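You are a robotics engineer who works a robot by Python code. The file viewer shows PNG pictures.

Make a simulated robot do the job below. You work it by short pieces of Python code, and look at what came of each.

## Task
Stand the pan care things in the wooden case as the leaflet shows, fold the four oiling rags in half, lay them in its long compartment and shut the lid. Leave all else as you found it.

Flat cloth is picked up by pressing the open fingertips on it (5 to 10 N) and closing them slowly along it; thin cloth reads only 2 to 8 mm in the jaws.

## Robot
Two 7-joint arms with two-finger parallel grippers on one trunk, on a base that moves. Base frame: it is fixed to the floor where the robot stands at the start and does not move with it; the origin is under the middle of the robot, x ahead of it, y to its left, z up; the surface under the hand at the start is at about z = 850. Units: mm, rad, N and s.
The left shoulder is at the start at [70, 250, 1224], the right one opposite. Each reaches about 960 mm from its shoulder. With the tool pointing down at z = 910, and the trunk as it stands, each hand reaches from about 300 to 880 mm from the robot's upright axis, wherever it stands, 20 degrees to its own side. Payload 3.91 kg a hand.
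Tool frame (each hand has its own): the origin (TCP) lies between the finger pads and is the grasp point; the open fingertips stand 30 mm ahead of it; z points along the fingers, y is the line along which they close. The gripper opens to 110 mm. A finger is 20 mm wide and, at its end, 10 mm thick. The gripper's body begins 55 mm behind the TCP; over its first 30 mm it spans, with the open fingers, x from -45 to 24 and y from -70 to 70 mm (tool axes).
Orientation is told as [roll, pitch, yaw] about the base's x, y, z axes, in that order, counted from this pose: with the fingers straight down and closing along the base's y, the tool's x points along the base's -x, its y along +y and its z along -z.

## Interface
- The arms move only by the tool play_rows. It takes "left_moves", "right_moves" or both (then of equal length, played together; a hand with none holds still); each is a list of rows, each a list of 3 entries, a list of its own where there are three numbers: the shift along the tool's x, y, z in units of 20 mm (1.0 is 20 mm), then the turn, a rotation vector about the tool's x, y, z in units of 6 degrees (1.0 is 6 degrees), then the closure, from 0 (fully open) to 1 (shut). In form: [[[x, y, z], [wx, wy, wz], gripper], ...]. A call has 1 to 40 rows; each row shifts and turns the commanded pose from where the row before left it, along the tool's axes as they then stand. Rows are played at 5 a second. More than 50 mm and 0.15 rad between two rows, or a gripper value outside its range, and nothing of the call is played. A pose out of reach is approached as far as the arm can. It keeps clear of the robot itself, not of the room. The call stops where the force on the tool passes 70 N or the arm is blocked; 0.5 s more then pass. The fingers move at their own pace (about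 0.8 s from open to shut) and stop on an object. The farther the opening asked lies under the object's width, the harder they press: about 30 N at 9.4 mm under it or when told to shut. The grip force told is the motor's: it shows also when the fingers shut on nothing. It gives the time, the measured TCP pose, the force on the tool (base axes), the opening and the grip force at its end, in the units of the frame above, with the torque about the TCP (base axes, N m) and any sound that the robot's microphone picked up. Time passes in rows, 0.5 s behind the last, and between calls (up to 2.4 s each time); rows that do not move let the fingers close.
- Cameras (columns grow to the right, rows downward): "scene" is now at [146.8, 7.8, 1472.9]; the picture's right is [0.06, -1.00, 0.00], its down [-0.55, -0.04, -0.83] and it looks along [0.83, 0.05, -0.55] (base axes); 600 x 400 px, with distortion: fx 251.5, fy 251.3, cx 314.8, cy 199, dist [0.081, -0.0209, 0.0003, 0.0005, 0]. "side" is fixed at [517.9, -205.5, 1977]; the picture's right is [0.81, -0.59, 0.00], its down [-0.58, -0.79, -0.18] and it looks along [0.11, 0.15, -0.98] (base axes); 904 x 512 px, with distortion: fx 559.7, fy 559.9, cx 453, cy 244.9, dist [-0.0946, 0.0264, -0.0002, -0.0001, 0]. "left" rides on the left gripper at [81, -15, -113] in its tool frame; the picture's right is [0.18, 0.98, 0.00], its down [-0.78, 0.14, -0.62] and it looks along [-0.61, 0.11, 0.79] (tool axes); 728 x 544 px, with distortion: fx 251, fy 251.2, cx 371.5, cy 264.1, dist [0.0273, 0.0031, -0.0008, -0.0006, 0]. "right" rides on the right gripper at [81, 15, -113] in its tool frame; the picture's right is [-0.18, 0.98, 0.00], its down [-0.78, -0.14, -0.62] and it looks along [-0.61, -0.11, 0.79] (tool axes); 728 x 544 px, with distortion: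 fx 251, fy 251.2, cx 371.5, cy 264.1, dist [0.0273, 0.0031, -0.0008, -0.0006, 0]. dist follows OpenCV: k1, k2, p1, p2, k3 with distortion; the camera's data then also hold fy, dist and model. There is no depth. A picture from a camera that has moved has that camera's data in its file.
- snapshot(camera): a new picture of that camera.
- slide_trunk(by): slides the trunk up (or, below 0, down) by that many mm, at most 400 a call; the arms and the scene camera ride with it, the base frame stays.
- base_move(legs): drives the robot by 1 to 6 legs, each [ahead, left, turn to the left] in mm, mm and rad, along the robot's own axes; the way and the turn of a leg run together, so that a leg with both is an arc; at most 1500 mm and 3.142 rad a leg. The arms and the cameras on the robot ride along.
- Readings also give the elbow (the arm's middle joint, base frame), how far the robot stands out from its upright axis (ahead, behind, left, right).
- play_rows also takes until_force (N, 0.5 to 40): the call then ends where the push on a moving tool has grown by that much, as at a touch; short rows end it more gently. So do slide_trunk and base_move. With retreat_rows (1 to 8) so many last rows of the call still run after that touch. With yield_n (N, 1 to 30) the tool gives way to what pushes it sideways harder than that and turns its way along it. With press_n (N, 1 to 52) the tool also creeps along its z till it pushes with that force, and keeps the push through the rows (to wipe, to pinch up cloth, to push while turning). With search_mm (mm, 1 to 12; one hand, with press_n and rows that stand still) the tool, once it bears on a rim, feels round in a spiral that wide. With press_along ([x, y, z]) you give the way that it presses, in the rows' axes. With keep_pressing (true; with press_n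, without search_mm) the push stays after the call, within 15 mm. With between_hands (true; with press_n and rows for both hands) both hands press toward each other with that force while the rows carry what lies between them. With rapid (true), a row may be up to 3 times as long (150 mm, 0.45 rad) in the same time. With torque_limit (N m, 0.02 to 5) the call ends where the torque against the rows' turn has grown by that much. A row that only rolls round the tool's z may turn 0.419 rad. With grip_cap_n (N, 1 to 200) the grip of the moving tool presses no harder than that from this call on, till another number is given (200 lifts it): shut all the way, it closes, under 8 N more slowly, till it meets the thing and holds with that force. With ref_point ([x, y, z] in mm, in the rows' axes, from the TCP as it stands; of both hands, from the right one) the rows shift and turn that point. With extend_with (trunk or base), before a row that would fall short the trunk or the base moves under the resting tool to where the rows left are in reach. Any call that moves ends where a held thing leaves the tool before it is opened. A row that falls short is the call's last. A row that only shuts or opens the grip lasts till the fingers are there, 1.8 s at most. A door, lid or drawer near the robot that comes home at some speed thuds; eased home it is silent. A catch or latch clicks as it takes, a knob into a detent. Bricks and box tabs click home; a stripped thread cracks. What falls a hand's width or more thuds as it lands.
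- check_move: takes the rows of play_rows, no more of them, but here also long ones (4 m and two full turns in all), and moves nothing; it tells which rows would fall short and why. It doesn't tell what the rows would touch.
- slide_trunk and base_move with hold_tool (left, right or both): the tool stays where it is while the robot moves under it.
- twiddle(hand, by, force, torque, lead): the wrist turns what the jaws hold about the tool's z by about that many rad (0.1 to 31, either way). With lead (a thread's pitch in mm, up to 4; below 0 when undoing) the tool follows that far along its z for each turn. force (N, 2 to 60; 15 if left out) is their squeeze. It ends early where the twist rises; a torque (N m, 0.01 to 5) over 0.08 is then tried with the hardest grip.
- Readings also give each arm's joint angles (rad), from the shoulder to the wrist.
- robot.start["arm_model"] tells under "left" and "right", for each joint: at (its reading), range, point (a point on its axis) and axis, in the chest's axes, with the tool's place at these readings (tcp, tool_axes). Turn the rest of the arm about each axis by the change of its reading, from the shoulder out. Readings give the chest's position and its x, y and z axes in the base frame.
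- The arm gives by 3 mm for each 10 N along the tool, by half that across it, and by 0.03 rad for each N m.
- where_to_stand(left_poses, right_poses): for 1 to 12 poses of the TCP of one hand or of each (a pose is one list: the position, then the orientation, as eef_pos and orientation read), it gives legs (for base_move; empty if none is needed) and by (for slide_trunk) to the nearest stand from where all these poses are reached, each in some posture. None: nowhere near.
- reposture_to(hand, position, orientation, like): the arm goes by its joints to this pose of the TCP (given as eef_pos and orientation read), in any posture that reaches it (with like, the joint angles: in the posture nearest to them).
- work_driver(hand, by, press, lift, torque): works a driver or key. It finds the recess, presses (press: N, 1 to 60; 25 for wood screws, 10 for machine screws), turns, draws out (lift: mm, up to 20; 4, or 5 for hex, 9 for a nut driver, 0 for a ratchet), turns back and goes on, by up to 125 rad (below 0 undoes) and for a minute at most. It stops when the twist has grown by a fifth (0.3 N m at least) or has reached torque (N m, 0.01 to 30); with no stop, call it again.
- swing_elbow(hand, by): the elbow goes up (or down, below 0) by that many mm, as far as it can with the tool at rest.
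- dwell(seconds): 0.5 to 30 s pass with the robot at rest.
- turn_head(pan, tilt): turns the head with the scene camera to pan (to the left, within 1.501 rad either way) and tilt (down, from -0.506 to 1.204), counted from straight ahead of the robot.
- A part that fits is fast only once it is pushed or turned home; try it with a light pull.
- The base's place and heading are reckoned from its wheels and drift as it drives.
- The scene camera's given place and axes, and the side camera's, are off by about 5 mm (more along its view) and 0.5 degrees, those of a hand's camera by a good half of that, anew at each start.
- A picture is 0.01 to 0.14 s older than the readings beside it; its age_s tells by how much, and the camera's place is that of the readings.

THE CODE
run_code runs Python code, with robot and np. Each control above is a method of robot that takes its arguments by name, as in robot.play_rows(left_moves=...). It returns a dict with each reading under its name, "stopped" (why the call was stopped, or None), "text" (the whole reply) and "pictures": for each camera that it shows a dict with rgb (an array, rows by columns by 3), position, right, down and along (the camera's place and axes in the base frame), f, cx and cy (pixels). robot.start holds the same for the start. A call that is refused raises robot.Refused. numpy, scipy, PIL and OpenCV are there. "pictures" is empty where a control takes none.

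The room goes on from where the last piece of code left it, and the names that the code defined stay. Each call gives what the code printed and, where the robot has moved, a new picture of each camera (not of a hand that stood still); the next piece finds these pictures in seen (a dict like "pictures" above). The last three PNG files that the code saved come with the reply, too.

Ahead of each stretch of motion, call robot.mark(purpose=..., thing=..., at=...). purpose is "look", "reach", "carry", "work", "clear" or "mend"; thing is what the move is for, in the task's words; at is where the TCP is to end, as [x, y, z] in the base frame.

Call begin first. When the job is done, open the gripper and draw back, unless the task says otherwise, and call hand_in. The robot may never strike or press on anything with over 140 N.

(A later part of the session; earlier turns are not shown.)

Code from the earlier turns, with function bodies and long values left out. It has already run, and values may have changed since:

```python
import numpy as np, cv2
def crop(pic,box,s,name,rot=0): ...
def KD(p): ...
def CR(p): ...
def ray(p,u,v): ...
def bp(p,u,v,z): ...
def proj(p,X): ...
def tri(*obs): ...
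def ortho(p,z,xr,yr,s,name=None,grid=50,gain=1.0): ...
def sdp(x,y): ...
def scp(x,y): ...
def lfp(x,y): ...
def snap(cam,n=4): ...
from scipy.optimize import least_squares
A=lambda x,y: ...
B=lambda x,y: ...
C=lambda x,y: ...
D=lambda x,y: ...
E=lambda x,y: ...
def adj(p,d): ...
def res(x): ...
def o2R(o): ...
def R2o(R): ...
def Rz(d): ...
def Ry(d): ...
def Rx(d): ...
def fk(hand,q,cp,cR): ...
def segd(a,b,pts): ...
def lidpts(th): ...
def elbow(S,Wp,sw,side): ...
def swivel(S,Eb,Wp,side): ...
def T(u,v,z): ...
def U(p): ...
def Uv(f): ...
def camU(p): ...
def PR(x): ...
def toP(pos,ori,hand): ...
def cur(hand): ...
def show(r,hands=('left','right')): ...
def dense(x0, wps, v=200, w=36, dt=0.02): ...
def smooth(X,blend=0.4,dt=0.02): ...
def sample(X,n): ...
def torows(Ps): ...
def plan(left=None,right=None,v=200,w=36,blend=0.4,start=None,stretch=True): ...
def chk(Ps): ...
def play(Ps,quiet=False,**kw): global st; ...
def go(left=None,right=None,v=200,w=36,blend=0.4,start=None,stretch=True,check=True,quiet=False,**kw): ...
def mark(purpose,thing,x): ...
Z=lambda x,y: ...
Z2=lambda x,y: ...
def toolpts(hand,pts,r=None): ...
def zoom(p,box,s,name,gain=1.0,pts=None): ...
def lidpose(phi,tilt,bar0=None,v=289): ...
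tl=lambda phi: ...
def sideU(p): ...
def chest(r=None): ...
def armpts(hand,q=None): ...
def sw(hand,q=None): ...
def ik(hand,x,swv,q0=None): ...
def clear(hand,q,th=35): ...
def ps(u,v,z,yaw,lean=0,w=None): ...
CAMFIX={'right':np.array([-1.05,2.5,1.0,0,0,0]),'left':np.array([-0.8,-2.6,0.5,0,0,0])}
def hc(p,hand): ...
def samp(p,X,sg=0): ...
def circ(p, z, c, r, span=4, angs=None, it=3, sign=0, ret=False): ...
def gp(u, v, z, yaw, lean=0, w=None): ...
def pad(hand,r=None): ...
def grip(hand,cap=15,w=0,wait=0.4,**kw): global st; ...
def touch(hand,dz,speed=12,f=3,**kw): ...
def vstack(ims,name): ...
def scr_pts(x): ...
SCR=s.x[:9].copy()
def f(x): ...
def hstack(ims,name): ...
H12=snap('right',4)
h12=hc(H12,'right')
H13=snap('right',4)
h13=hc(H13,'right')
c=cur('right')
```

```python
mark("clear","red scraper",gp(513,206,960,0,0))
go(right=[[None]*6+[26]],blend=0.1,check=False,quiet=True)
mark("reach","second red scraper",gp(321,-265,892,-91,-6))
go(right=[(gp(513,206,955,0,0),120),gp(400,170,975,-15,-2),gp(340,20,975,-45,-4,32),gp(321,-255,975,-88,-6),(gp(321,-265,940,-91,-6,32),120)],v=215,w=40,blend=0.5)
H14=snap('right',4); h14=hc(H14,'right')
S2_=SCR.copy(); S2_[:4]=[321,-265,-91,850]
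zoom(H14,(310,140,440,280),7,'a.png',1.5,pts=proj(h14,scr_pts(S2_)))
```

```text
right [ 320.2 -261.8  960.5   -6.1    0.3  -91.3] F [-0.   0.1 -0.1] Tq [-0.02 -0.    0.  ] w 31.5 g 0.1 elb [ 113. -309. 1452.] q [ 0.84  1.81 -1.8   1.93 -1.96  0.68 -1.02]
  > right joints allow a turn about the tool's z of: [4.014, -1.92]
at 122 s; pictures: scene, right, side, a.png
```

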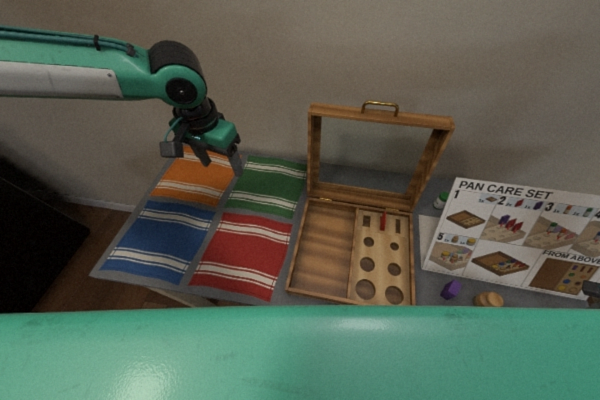

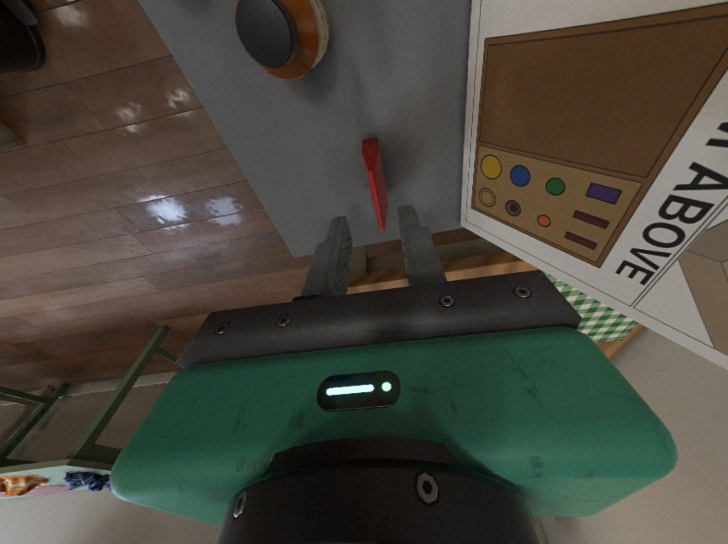

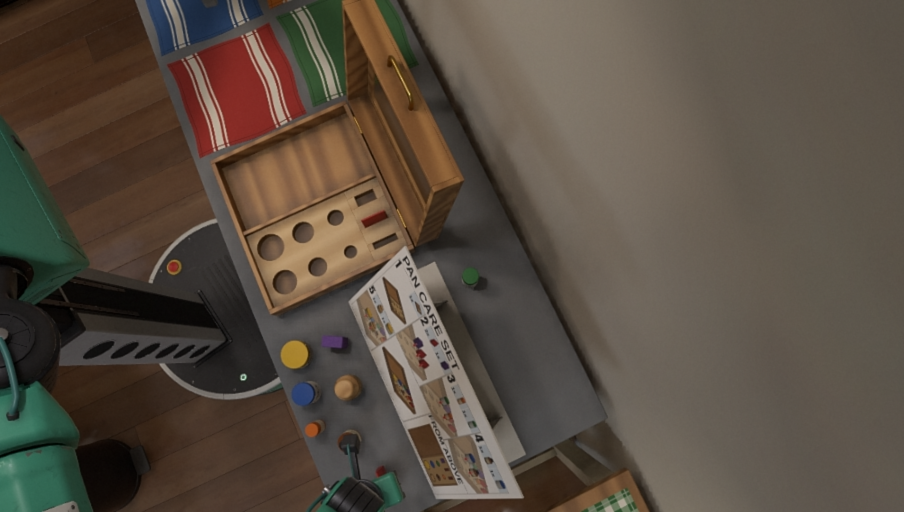

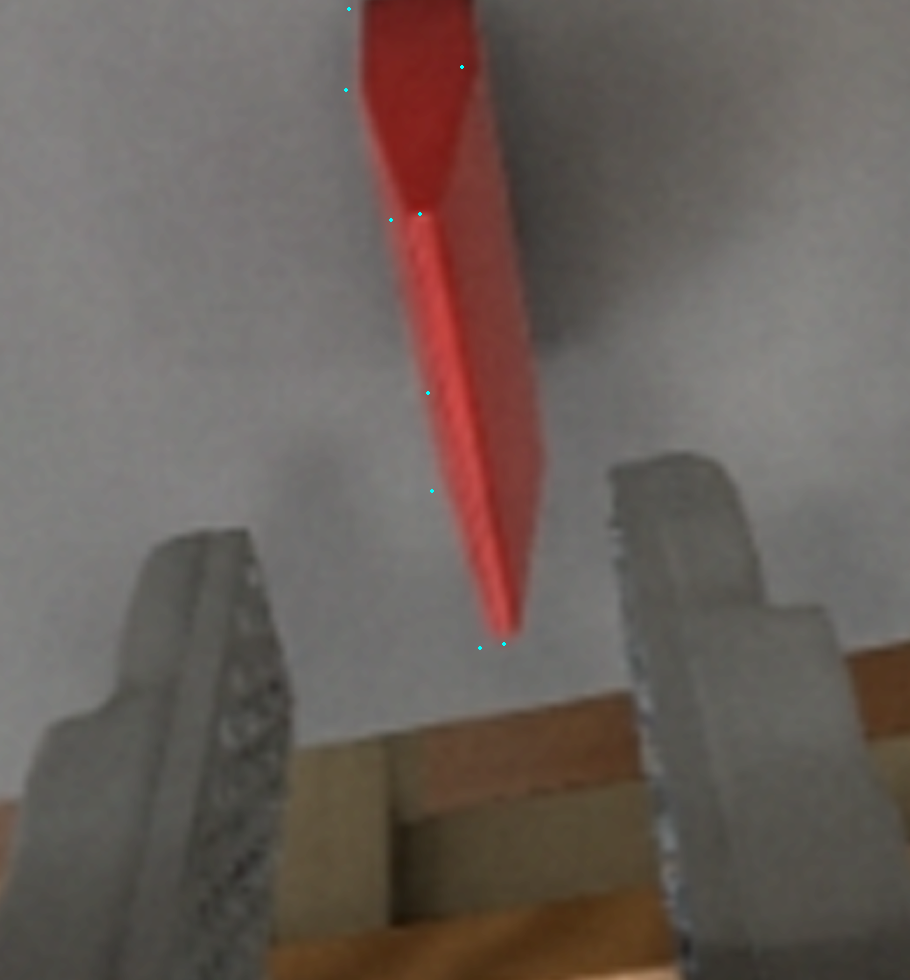

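```python
CAMFIX['right'][0]=-1.5; h14=hc(H14,'right')
ob=np.array([(476,66),(360,85),(433,210),(405,214),(520,632),(494,636)])/7+[310,140]
def f(x):
    q=SCR.copy(); q[:4]=x; return np.r_[(proj(h14,scr_pts(q)[2:8])-ob).ravel(),(x[3]-850)/3]
s=least_squares(f,S2_[:4]); print(s.x,s.fun.round(1))
u,v,yw,z0=s.x
go(right=[gp(u,v,891.5,yw,-6,24)],v=80,blend=0.3); print(pad('right'))
grip('right',18); print(pad('right'))
mark("carry","second red scraper",gp(512.5,158.6,900,0,-6))
go(right=[(gp(u,v,930,yw,-6),100),gp(325,-235,1005,-82,-6),gp(345,20,1005,-35,-6),gp(420,165,1000,-5,-6),gp(500,160,965,0,-6),(gp(512.8,158.6,931,0,-6),80)],v=200,w=40,blend=0.5)
print(sw('right'),clear('right',None,100),pad('right'))
H15=snap('right',4); h15=hc(H15,'right')
ortho(h15,881,(470,550),(130,270),8,'a.png',gain=1.8,grid=10)
```

```text
[ 322.03  -265.555  -90.467  847.891] [-0.3 -0.5 -0.1  0.2  0.2 -0.2  0.1  0.  -0.1  0.3  0.1  0.3 -0.7]
right [ 322.  -263.5  911.1   -5.8   -0.1  -90.4] F [-0.   0.2  0. ] Tq [-0.02 -0.01  0.  ] w 24.5 g 0.1 elb [ 146. -308. 1423.] q [ 0.79  1.7  -1.86  1.83 -2.02  0.58 -0.95]
  > right joints allow a turn about the tool's z of: [4.014, -2.094]
[ 322.053 -265.539  891.202]
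right [ 321.8 -263.5  911.2   -6.     0.   -90.4] F [-0.1  0.3  0.1] Tq [-0.03 -0.02  0.01] w 10.4 g 16.4 elb [ 147. -308. 1423.] q [ 0.79  1.7  -1.85  1.83 -2.02  0.58 -0.95]
  > left_mean force: [-0.19, -0.36, 0.03]
  > right_mean force: [0.03, 0.25, 0.12]
  > right joints allow a turn about the tool's z of: [4.014, -2.094]
[ 321.778 -265.557  891.31 ]
right [510.  158.9 951.4   0.2  -6.2  -0.3] F [-0.3  0.1 -0.2] Tq [-0.03 -0.04  0.  ] w 10.4 g 17.1 elb [ 368. -171. 1267.] q [ 1.01  0.92 -1.6   1.92 -2.19  1.22 -1.82]
  > right joints allow a turn about the tool's z of: [5.585, -1.222]
88.65573174532251 {'leaf': 96, 'lid': 117, 'elb': array([ 370., -172., 1266.])} [512.138 158.955 931.517]
at 130 s; pictures: scene, right, side, a.png
```

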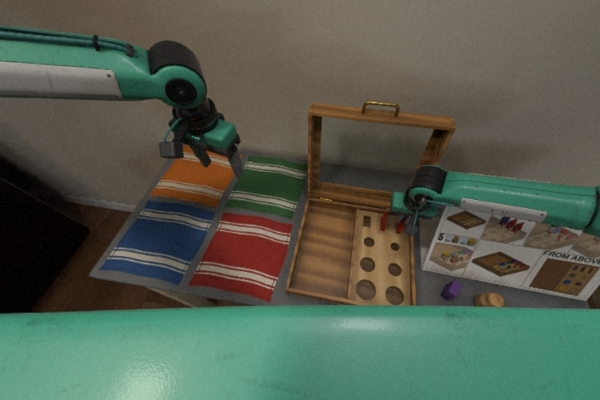

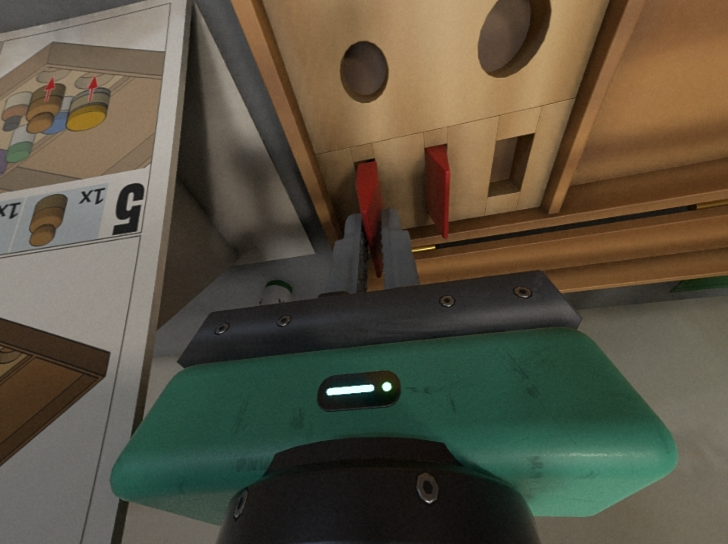

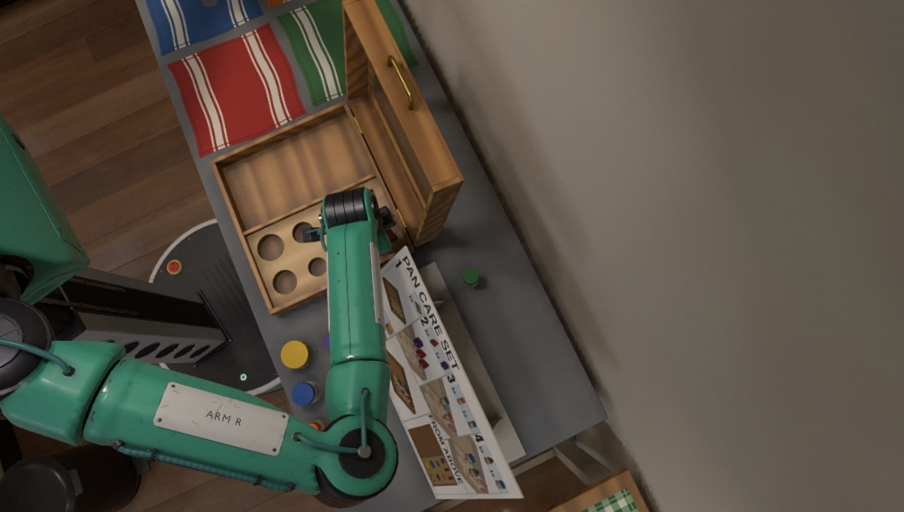

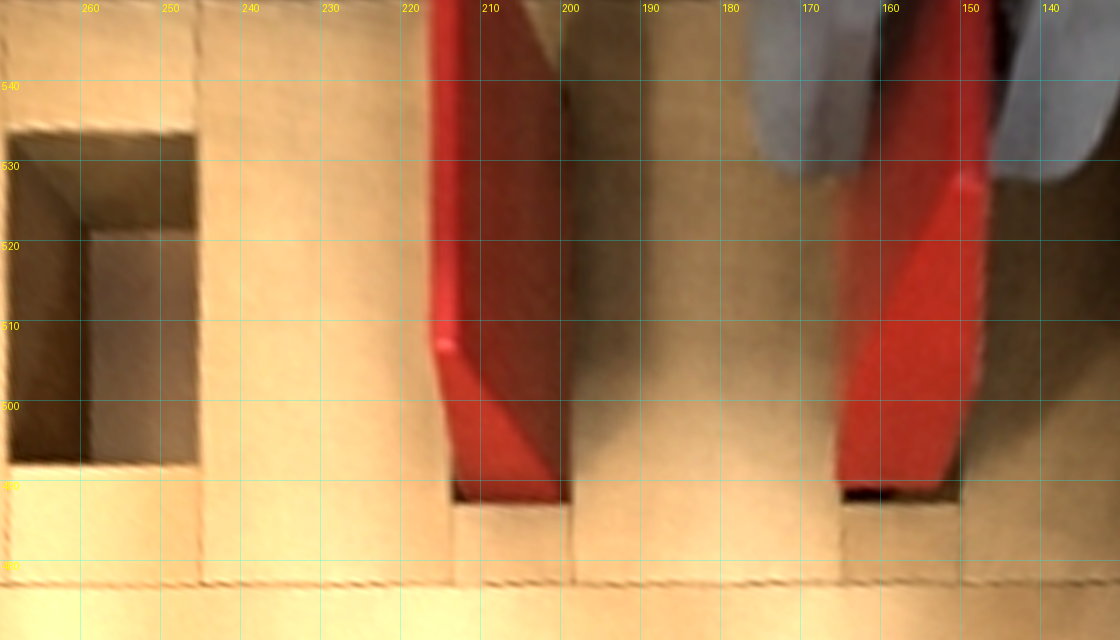

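```python
def insert(du,dv,gap,depth=21.5,hand='right',f=3.5):
    c=cur(hand)
    wps=[([c[0]+du,c[1]+dv,c[2]-max(gap-3,0.5)],22),([None,None,c[2]-gap-2],12),([None,None,c[2]-gap-depth+5],22),([None,None,c[2]-gap-depth-5],12)]
    r=go(**{hand:wps},blend=0.02,check=False,until_force=f); d=c[2]-cur(hand)[2]; print('sank',round(d,1),'expected',gap+depth); return d
d=insert(2.3,-1.9,7.5)
```

```text
STOPPED: stopped in row 11 (right hand): the force on the tool changed by as much as was asked; the commanded pose now lies on the row's line, as far along as the tool got
right [513.  156.5 921.    0.1  -6.1   0.2] F [-0.1  0.2 -0.4] Tq [ 0.01 -0.05  0.02] w 10.3 g 16.4 elb [ 368. -165. 1254.] q [ 0.97  0.9  -1.61  1.86 -2.22  1.17 -1.84]
  > right joints allow a turn about the tool's z of: [5.585, -1.222]
  > stopped in row 11 (right hand): the force on the tool changed by as much as was asked; the commanded pose now lies on the row's line, as far along as the tool got
sank 30.4 expected 29.0
at 133 s; pictures: scene, right, side
```

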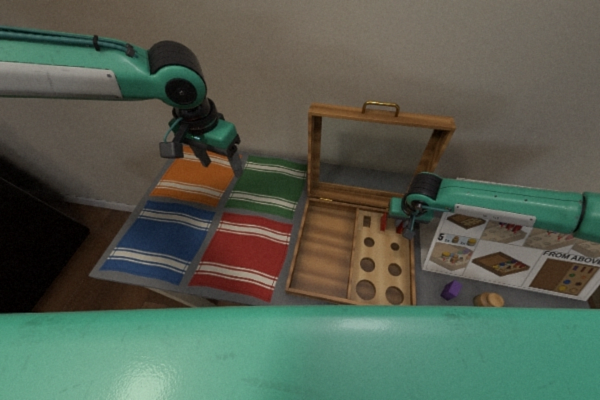

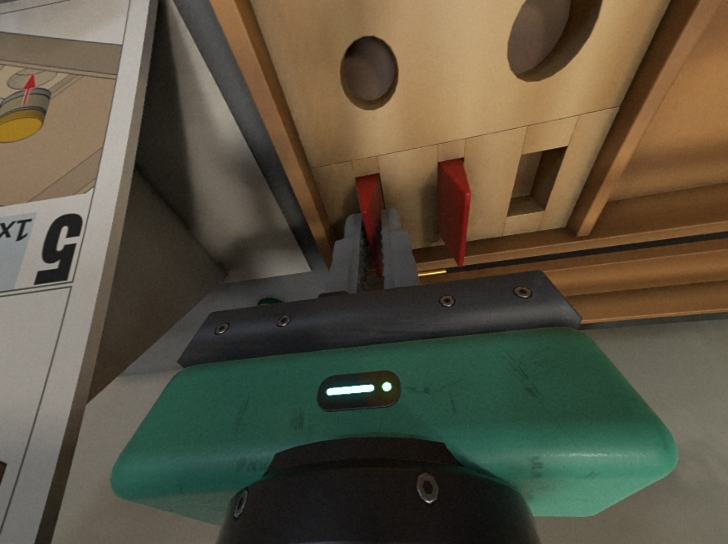

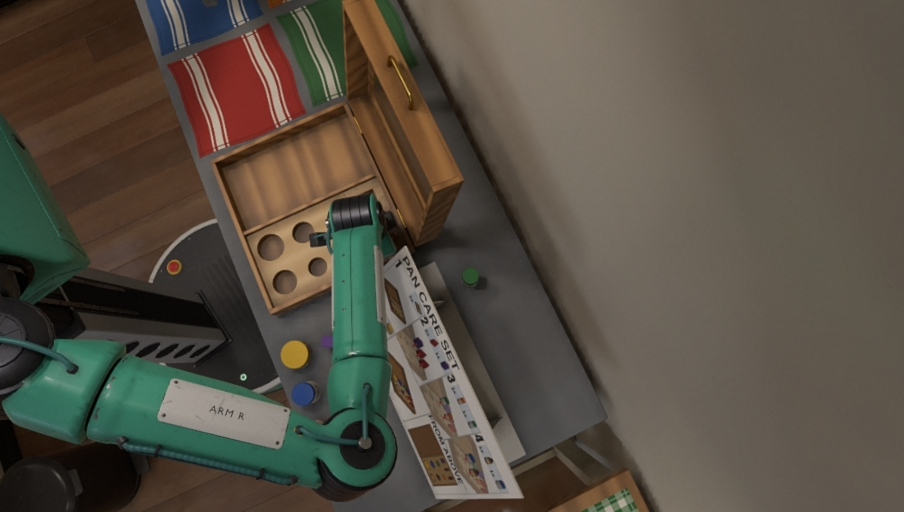

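```python
c=cur('right'); p=pad('right')
mark("clear","second red scraper",gp(p[0],p[1],955,0,-6))
go(right=[[None]*6+[24]],blend=0.1,check=False,quiet=True)
mark("reach","purple block",gp(344.5,15.8,896,-28.7,0))
go(right=[(gp(p[0],p[1],950,0,-6),110),gp(405,155,965,-8,-3,36),gp(346,22,955,-28,0,38),(gp(344.5,15.8,930,-28.7,0,38),100)],v=190,blend=0.5)
H16=snap('right',4); h16=hc(H16,'right')
ortho(h16,906,(305,385),(-35,65),8,'a.png',gain=1.5,grid=10)
```

```text
right [343.3  16.2 949.7   0.1  -0.4 -28.9] F [-0.1 -0.   0.2] Tq [ 0.01 -0.01  0.01] w 36.7 g 0.0 elb [ 233. -282. 1335.] q [ 0.75  1.38 -1.62  2.26 -2.32  1.05 -1.36]
  > right joints allow a turn about the tool's z of: [4.363, -1.571]
at 137 s; pictures: scene, right, side, a.png
```

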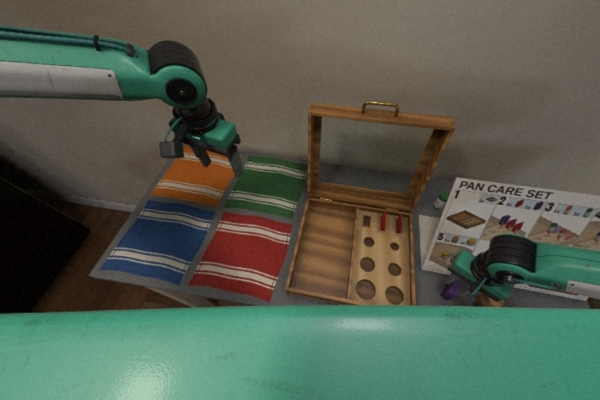

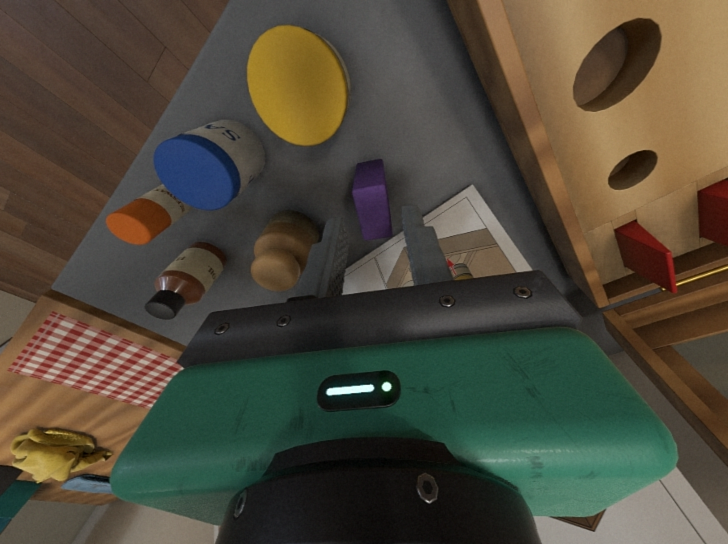

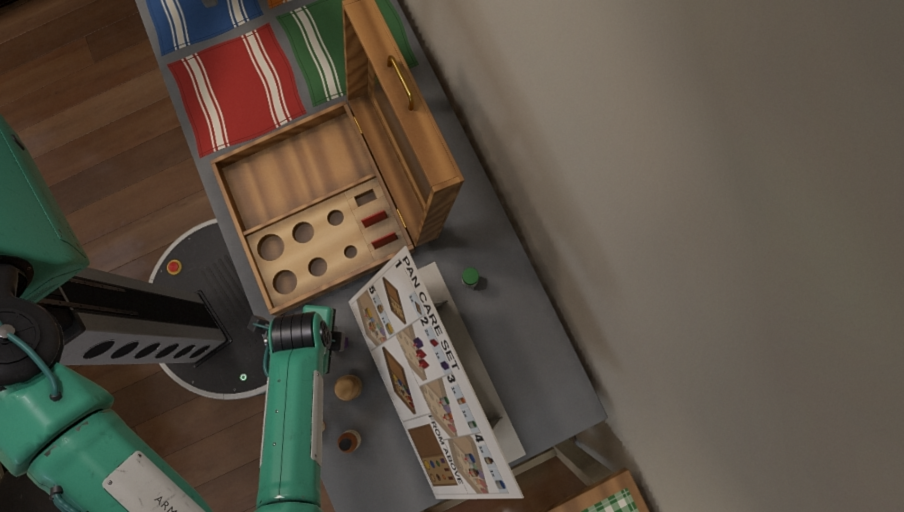

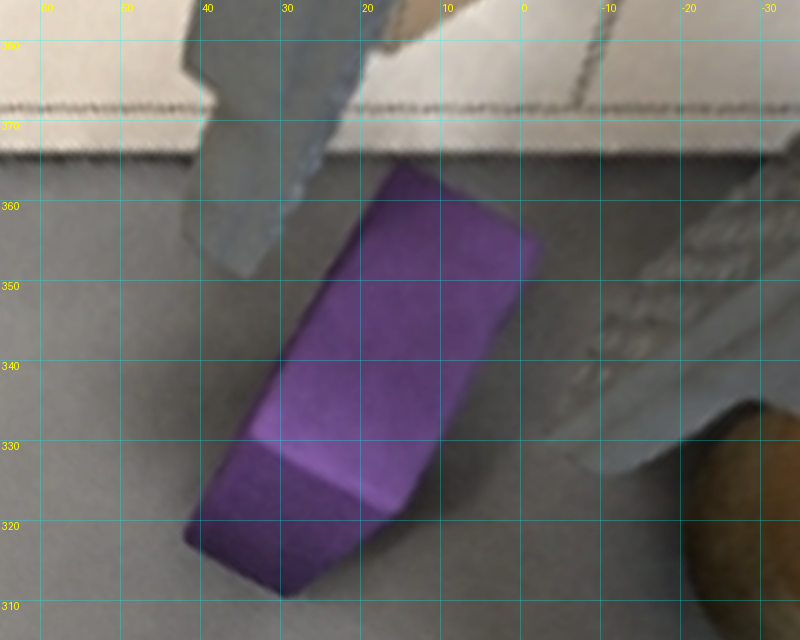

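```python
go(right=[gp(342.8,15.1,895,-28.4,0,34)],v=80,blend=0.3,quiet=True)
grip('right',12); print(pad('right'))
mark("carry","purple block",gp(512.7,257.3,904,0,0))
go(right=[(gp(343,15,935,-28.4,0),110),gp(352,50,975,-24,0),gp(430,215,975,-5,0),gp(508,257,965,0,0),(gp(513.2,257.3,933,0,0),80)],v=190,blend=0.5)
print(pad('right'))
H17=snap('right',4); h17=hc(H17,'right'); print(h17['position'])
ortho(h17,881,(470,550),(190,300),9,'a.png',gain=1.8,grid=10)
```

```text
right [343.1  14.8 915.    0.    0.2 -28.4] F [-0.3  0.6  0.1] Tq [-0.04 -0.02  0.02] w 21.7 g 10.9 elb [ 242. -274. 1317.] q [ 0.7   1.33 -1.64  2.18 -2.35  1.   -1.36]
  > left_mean force: [-0.05, -0.38, -0.03]
  > right_mean force: [-0.16, 0.35, 0.09]
  > right joints allow a turn about the tool's z of: [4.538, -1.745]
[343.083  14.833 895.   ]
right [512.6 258.6 952.3  -0.2   0.1   0.2] F [-0.   0.2 -0.8] Tq [-0.03 -0.01  0.01] w 21.7 g 10.6 elb [ 415.  -88. 1238.] q [ 1.03  0.67 -1.57  1.78 -2.06  1.34 -1.79]
  > right joints allow a turn about the tool's z of: [5.411, -1.222]
[512.543 258.486 932.3  ]
[ 433.943  270.991 1066.353]
at 143 s; pictures: scene, right, side, a.png
```

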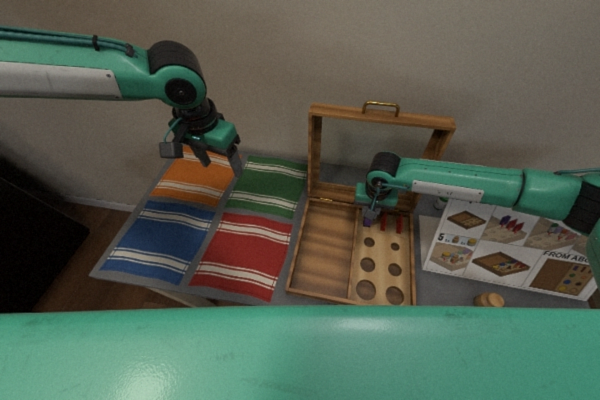

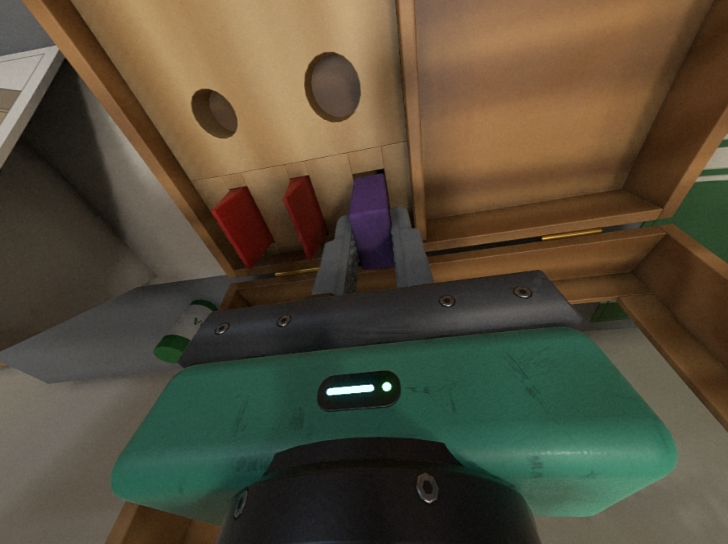

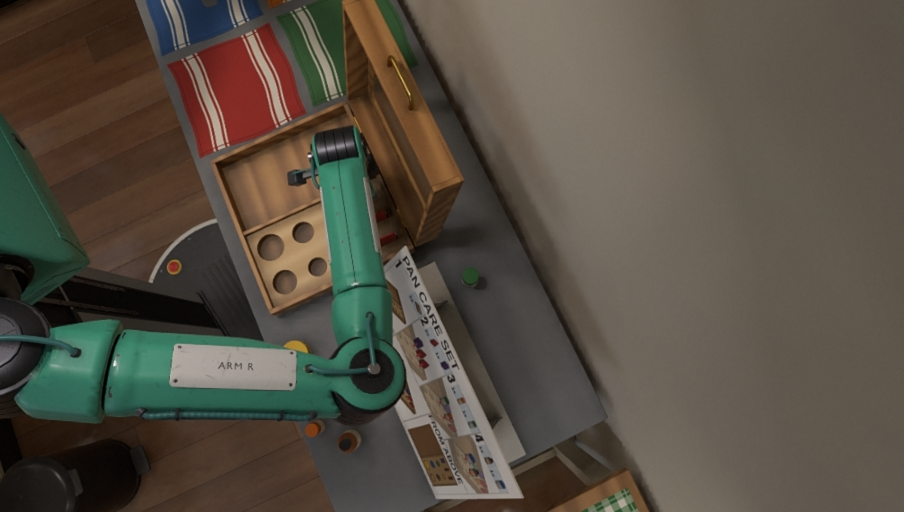

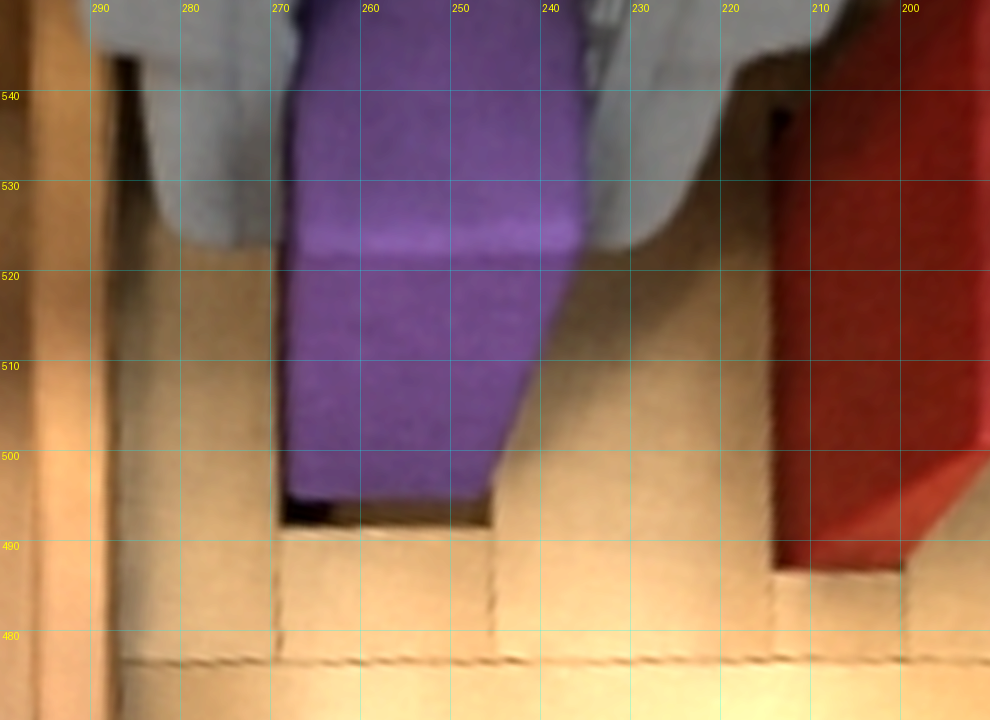

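```python
d=insert(0.1,-0.5,6)
assert d>24
p=pad('right')
mark("clear","purple block",gp(p[0],p[1],955,0,0))
go(right=[[None]*6+[33]],blend=0.1,check=False,quiet=True)
mark("reach","orange bottle",gp(245.5,-119,903,-30,0))
go(right=[(gp(p[0],p[1],952,0,0),110),gp(410,190,968,-8,0,38),gp(325,20,968,-20,0,40),gp(250,-112,968,-30,0),(gp(245.5,-119,940,-30,0,40),100)],v=210,blend=0.5)
H18=snap('right',3); h18=hc(H18,'right')
print('orange',circ(h18,916,(245,-119),12),'blue',circ(h18,905,(255,-51),21.5))
ortho(h18,916,(205,365),(-210,-10),5,'a.png',gain=1.3,grid=10)
```

```text
STOPPED: stopped in row 11 (right hand): the force on the tool changed by as much as was asked; the commanded pose now lies on the row's line, as far along as the tool got
right [513.  257.7 923.9  -0.3   0.1   0.2] F [-0.   0.1 -0.6] Tq [-0.    0.02  0.01] w 21.7 g 10.6 elb [ 412.  -83. 1226.] q [ 1.    0.65 -1.58  1.73 -2.09  1.3  -1.8 ]
  > right joints allow a turn about the tool's z of: [5.411, -1.222]
  > stopped in row 11 (right hand): the force on the tool changed by as much as was asked; the commanded pose now lies on the row's line, as far along as the tool got
sank 28.4 expected 27.5
right [ 244.8 -118.   958.5    0.2   -0.1  -30. ] F [-0.4  0.2  0.1] Tq [-0.01 -0.04  0.01] w 39.5 g 0.1 elb [ 131. -308. 1448.] q [ 0.69  1.77 -1.84  2.28 -2.42  0.67 -1.51]
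  > right joints allow a turn about the tool's z of: [4.887, -1.571]
orange [ 243.6  -117.56   23.92    0.11] blue [255.06 -50.78  46.27   0.53]
at 151 s; pictures: scene, right, side, a.png
```

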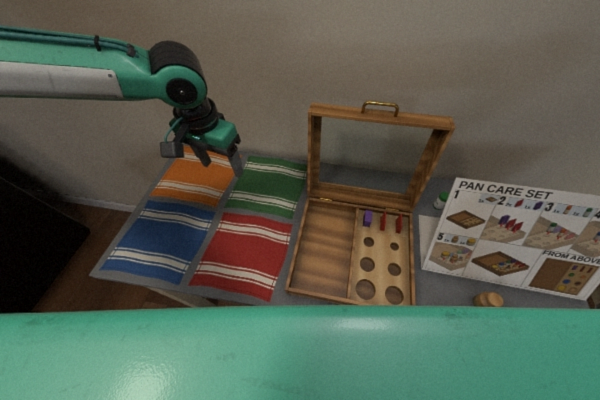

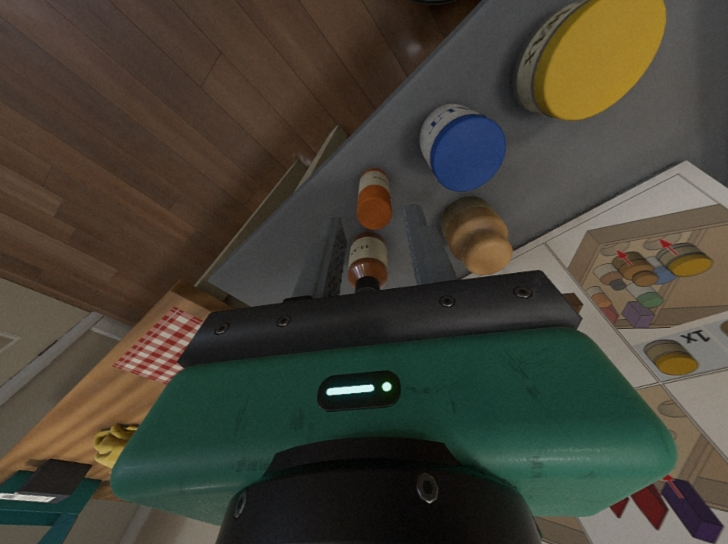

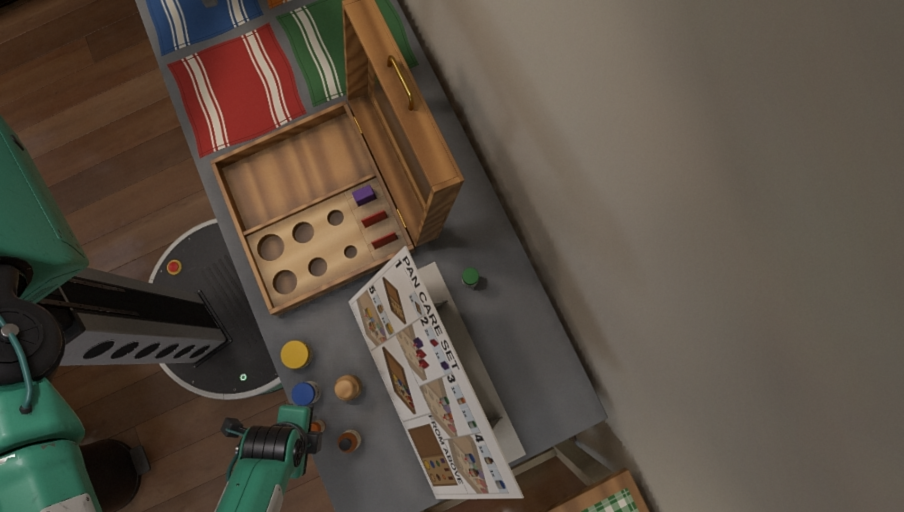

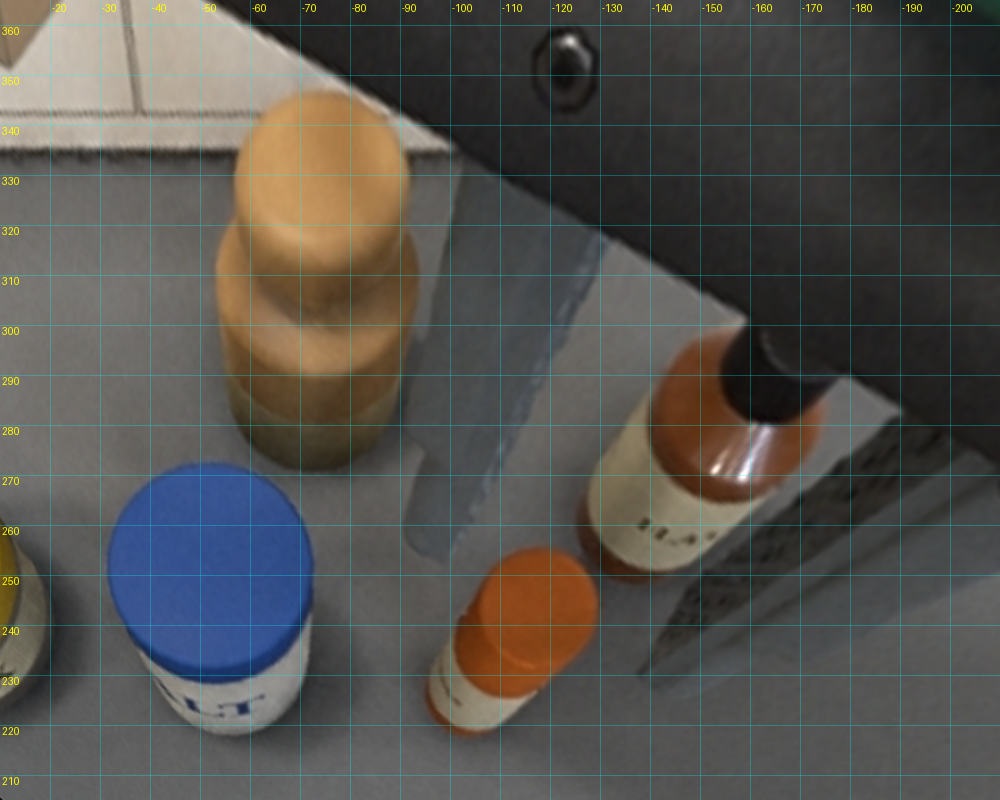

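```python
go(right=[gp(243.6,-117.6,902,-30,0,36)],v=80,blend=0.3,quiet=True)
grip('right',14); pk=pad('right'); print(pk)
mark("carry","orange bottle",gp(441.3,168,911,0,0))
go(right=[(gp(244,-118,940,-30,0),110),gp(255,-112,995,-28,0),gp(335,10,995,-18,0),gp(420,160,975,-3,0),(gp(442,168,940,0,0),90)],v=190,blend=0.5)
print(pad('right'))
H19=snap('right',4); h19=hc(H19,'right'); print(h19['position'])
ortho(h19,881,(405,485),(120,220),9,'a.png',gain=1.6,grid=10)
```

```text
right [ 243.3 -118.6  922.6    0.1   -0.3  -30.1] F [-0.   0.1  0.1] Tq [-0.01 -0.    0.  ] w 24.1 g 14.8 elb [ 154. -308. 1420.] q [ 0.66  1.68 -1.88  2.2  -2.52  0.64 -1.41]
  > left_mean force: [-0.17, -0.46, 0.09]
  > right_mean force: [-0.08, 0.27, 0.08]
  > right joints allow a turn about the tool's z of: [4.538, -1.571]
[ 243.408 -118.603  902.6  ]
right [441.6 168.3 957.5  -0.1   0.2  -0.1] F [ 0.   0.4 -0.3] Tq [-0.04  0.02  0.  ] w 24.1 g 14.6 elb [ 353. -178. 1250.] q [ 0.91  0.94 -1.54  2.05 -2.16  1.33 -1.77]
  > right joints allow a turn about the tool's z of: [5.585, -1.396]
[441.529 168.219 937.5  ]
[ 362.924  180.771 1071.645]
at 158 s; pictures: scene, right, side, a.png
```

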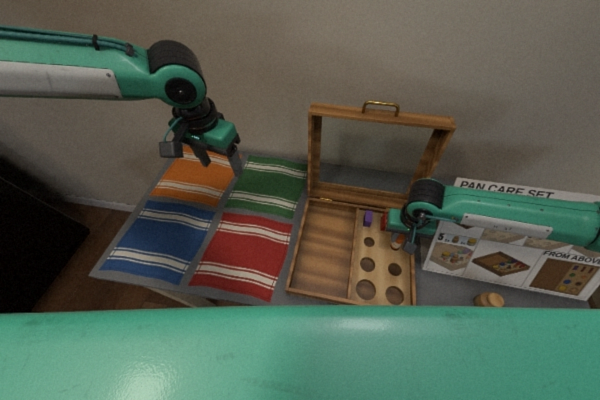

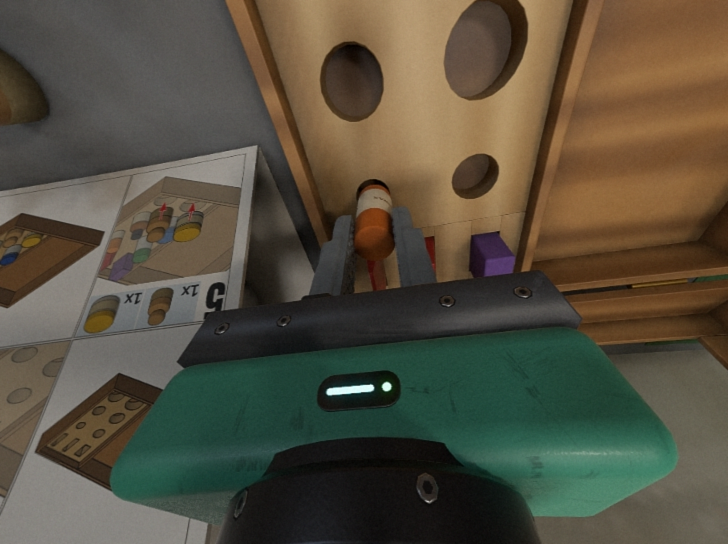

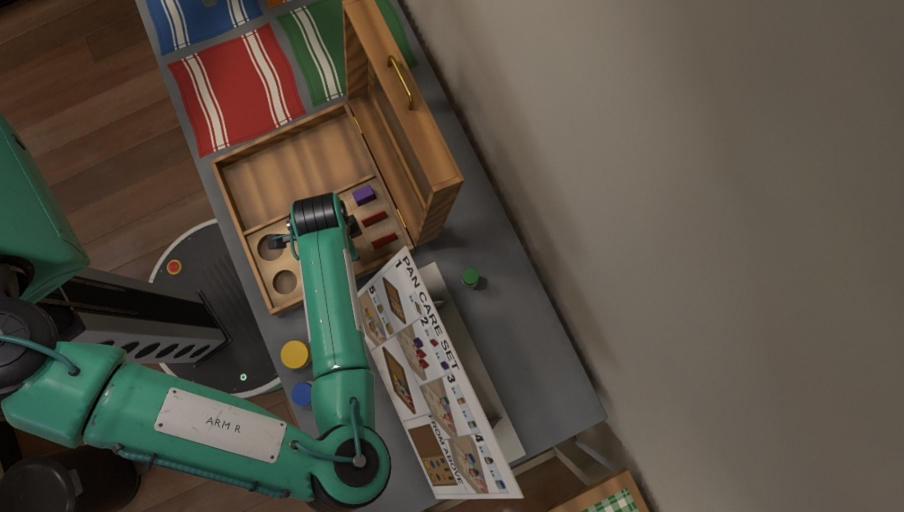

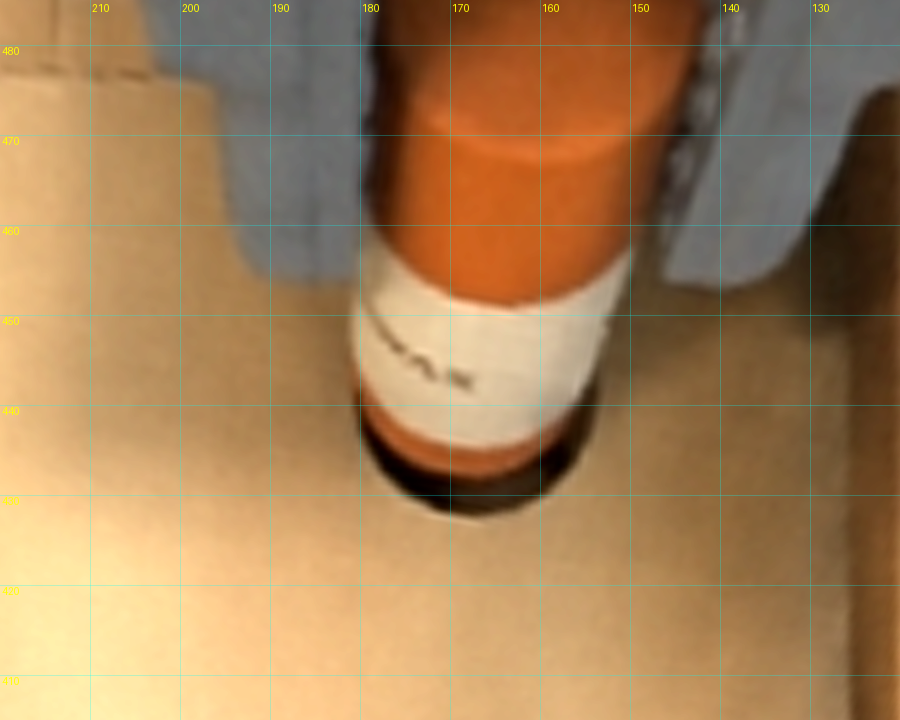

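```python
d=insert(-1.4,-1.0,4.4)
assert d>22
p=pad('right')
mark("clear","orange bottle",gp(p[0],p[1],965,0,0))
go(right=[[None]*6+[36]],blend=0.1,check=False,quiet=True)
for s_ in (55,70,85):
    q,e=ik('right',np.array(gp(636,16,891,0,15)[:6]),s_); print(s_,q.round(2),clear('right',q,100))
mark("reach","green bottle",gp(636.3,17,891,0,15))
go(right=[(gp(p[0],p[1],965,0,0),130),gp(435,140,1130,0,4,50),gp(500,20,1180,0,10),gp(625,17,1165,0,15),(gp(638,17,1020,0,15,52),170)],v=215,blend=0.5)
print(sw('right'),clear('right',None,100))
H20=snap('right',3); h20=hc(H20,'right')
print(circ(h20,905,(636,17),16,span=3))
ortho(h20,905,(560,700),(-70,130),5,'a.png',gain=1.5,grid=10)
```

```text
STOPPED: stopped in row 11 (right hand): the force on the tool changed by as much as was asked; the commanded pose now lies on the row's line, as far along as the tool got
right [440.8 167.3 931.9  -0.1   0.2  -0.1] F [-0.3  0.4 -0.1] Tq [-0.05 -0.02 -0.01] w 24.1 g 14.4 elb [ 351. -174. 1240.] q [ 0.88  0.92 -1.55  2.01 -2.19  1.28 -1.77]
  > right joints allow a turn about the tool's z of: [5.585, -1.396]
  > stopped in row 11 (right hand): the force on the tool changed by as much as was asked; the commanded pose now lies on the row's line, as far along as the tool got
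sank 25.6 expected 25.9
55 [ 1.39  0.74 -2.2   1.12 -1.19  1.07 -2.7 ] {'leaf': 87, 'lid': 108, 'elb': array([ 440., -109., 1337.])}
70 [ 1.22  0.8  -1.85  1.12 -1.43  1.21 -2.65] {'leaf': 72, 'lid': 108, 'elb': array([ 418., -129., 1298.])}
85 [ 1.03  0.81 -1.49  1.12 -1.65  1.36 -2.65] {'leaf': 53, 'lid': 108, 'elb': array([ 394., -137., 1256.])}
right [ 643.3   17.  1039.6    0.1   14.9    0. ] F [-0.4  0.2  0.2] Tq [-0.01 -0.04  0.01] w 51.1 g 0.1 elb [ 379. -175. 1302.] q [ 1.13  0.95 -1.35  1.37 -1.65  1.59 -2.54]
  > right joints allow a turn about the tool's z of: [5.585, -0.349]
92.32785242838499 {'leaf': 144, 'lid': 109, 'elb': array([ 381., -178., 1301.])}
[636.09  16.27  33.61   0.2 ]
at 166 s; pictures: scene, right, side, a.png
```

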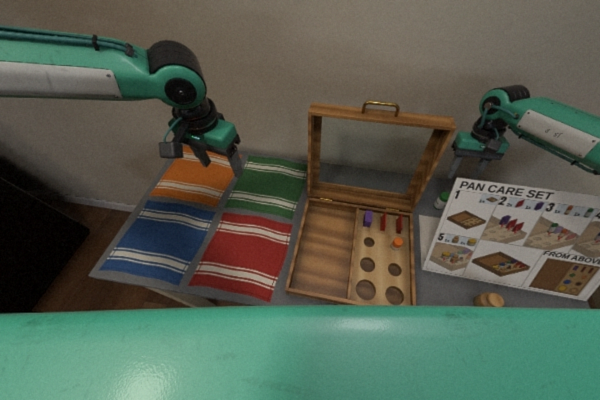

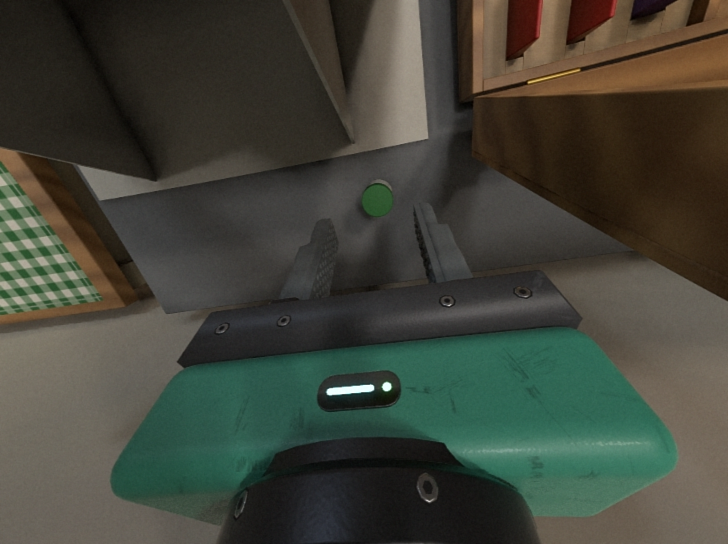

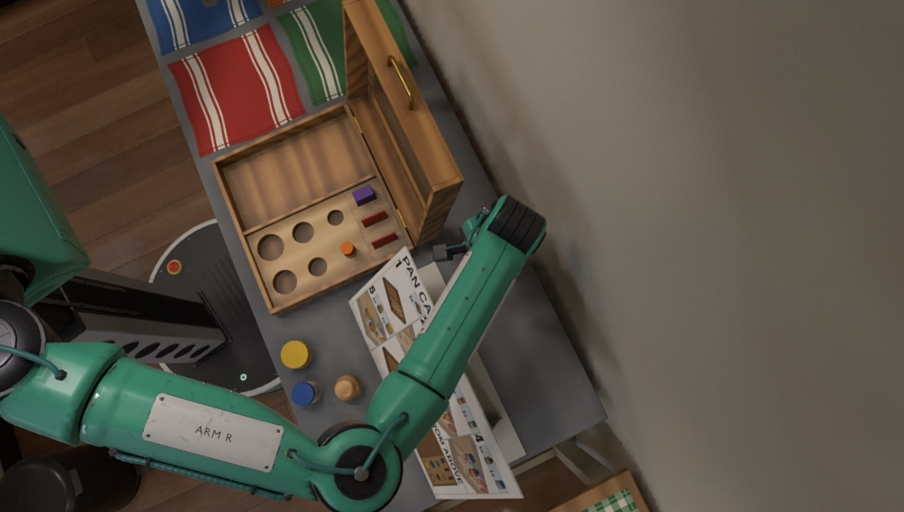

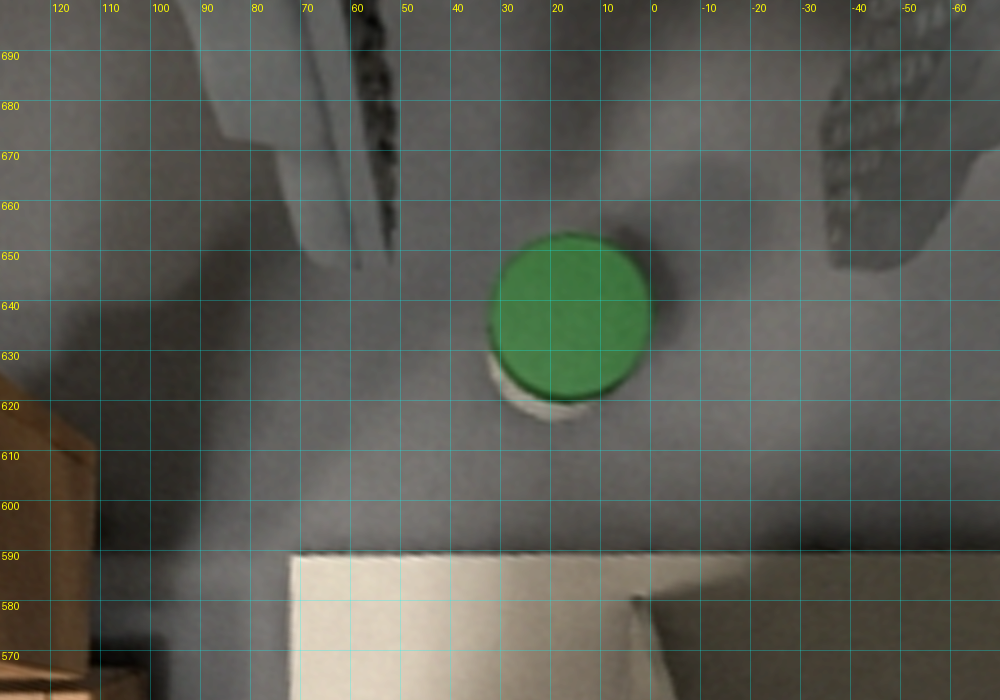

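```python
r=robot.swing_elbow(hand='right',by=130); st=r; print(sw('right'),clear('right',None,100))
go(right=[gp(636.3,16.6,932,0,15,48)],v=130,blend=0.4); print(sw('right'),clear('right',None,100))
H21=snap('right',3); h21=hc(H21,'right')
for z in (908,912,916): print(z,circ(h20,z,(636,17),15.6,span=2),circ(h21,z,(636,17),15.6,span=2))
ortho(h21,912,(590,680),(-40,70),8,'a.png',gain=1.8,grid=10)
```

```text
54.50334800143952 {'leaf': 178, 'lid': 108, 'elb': array([ 427., -140., 1435.])}
right [641.3  15.9 950.8   0.   14.8  -0.1] F [-0.2 -0.   0. ] Tq [ 0.   -0.02  0.  ] w 48.1 g 0.0 elb [ 426. -134. 1356.] q [ 1.44  0.82 -2.12  1.24 -1.28  1.15 -2.63]
  > right joints allow a turn about the tool's z of: [5.76, -0.349]
60.786407258987694 {'leaf': 109, 'lid': 106, 'elb': array([ 428., -136., 1354.])}
908 [635.63  16.43  33.24   0.18] [635.39  16.26  32.37   0.26]
912 [635.01  16.62  32.71   0.18] [634.42  16.53  31.63   0.27]
916 [634.44  16.84  32.23   0.24] [633.46  16.8   30.94   0.26]
at 170 s; pictures: scene, right, side, a.png
```

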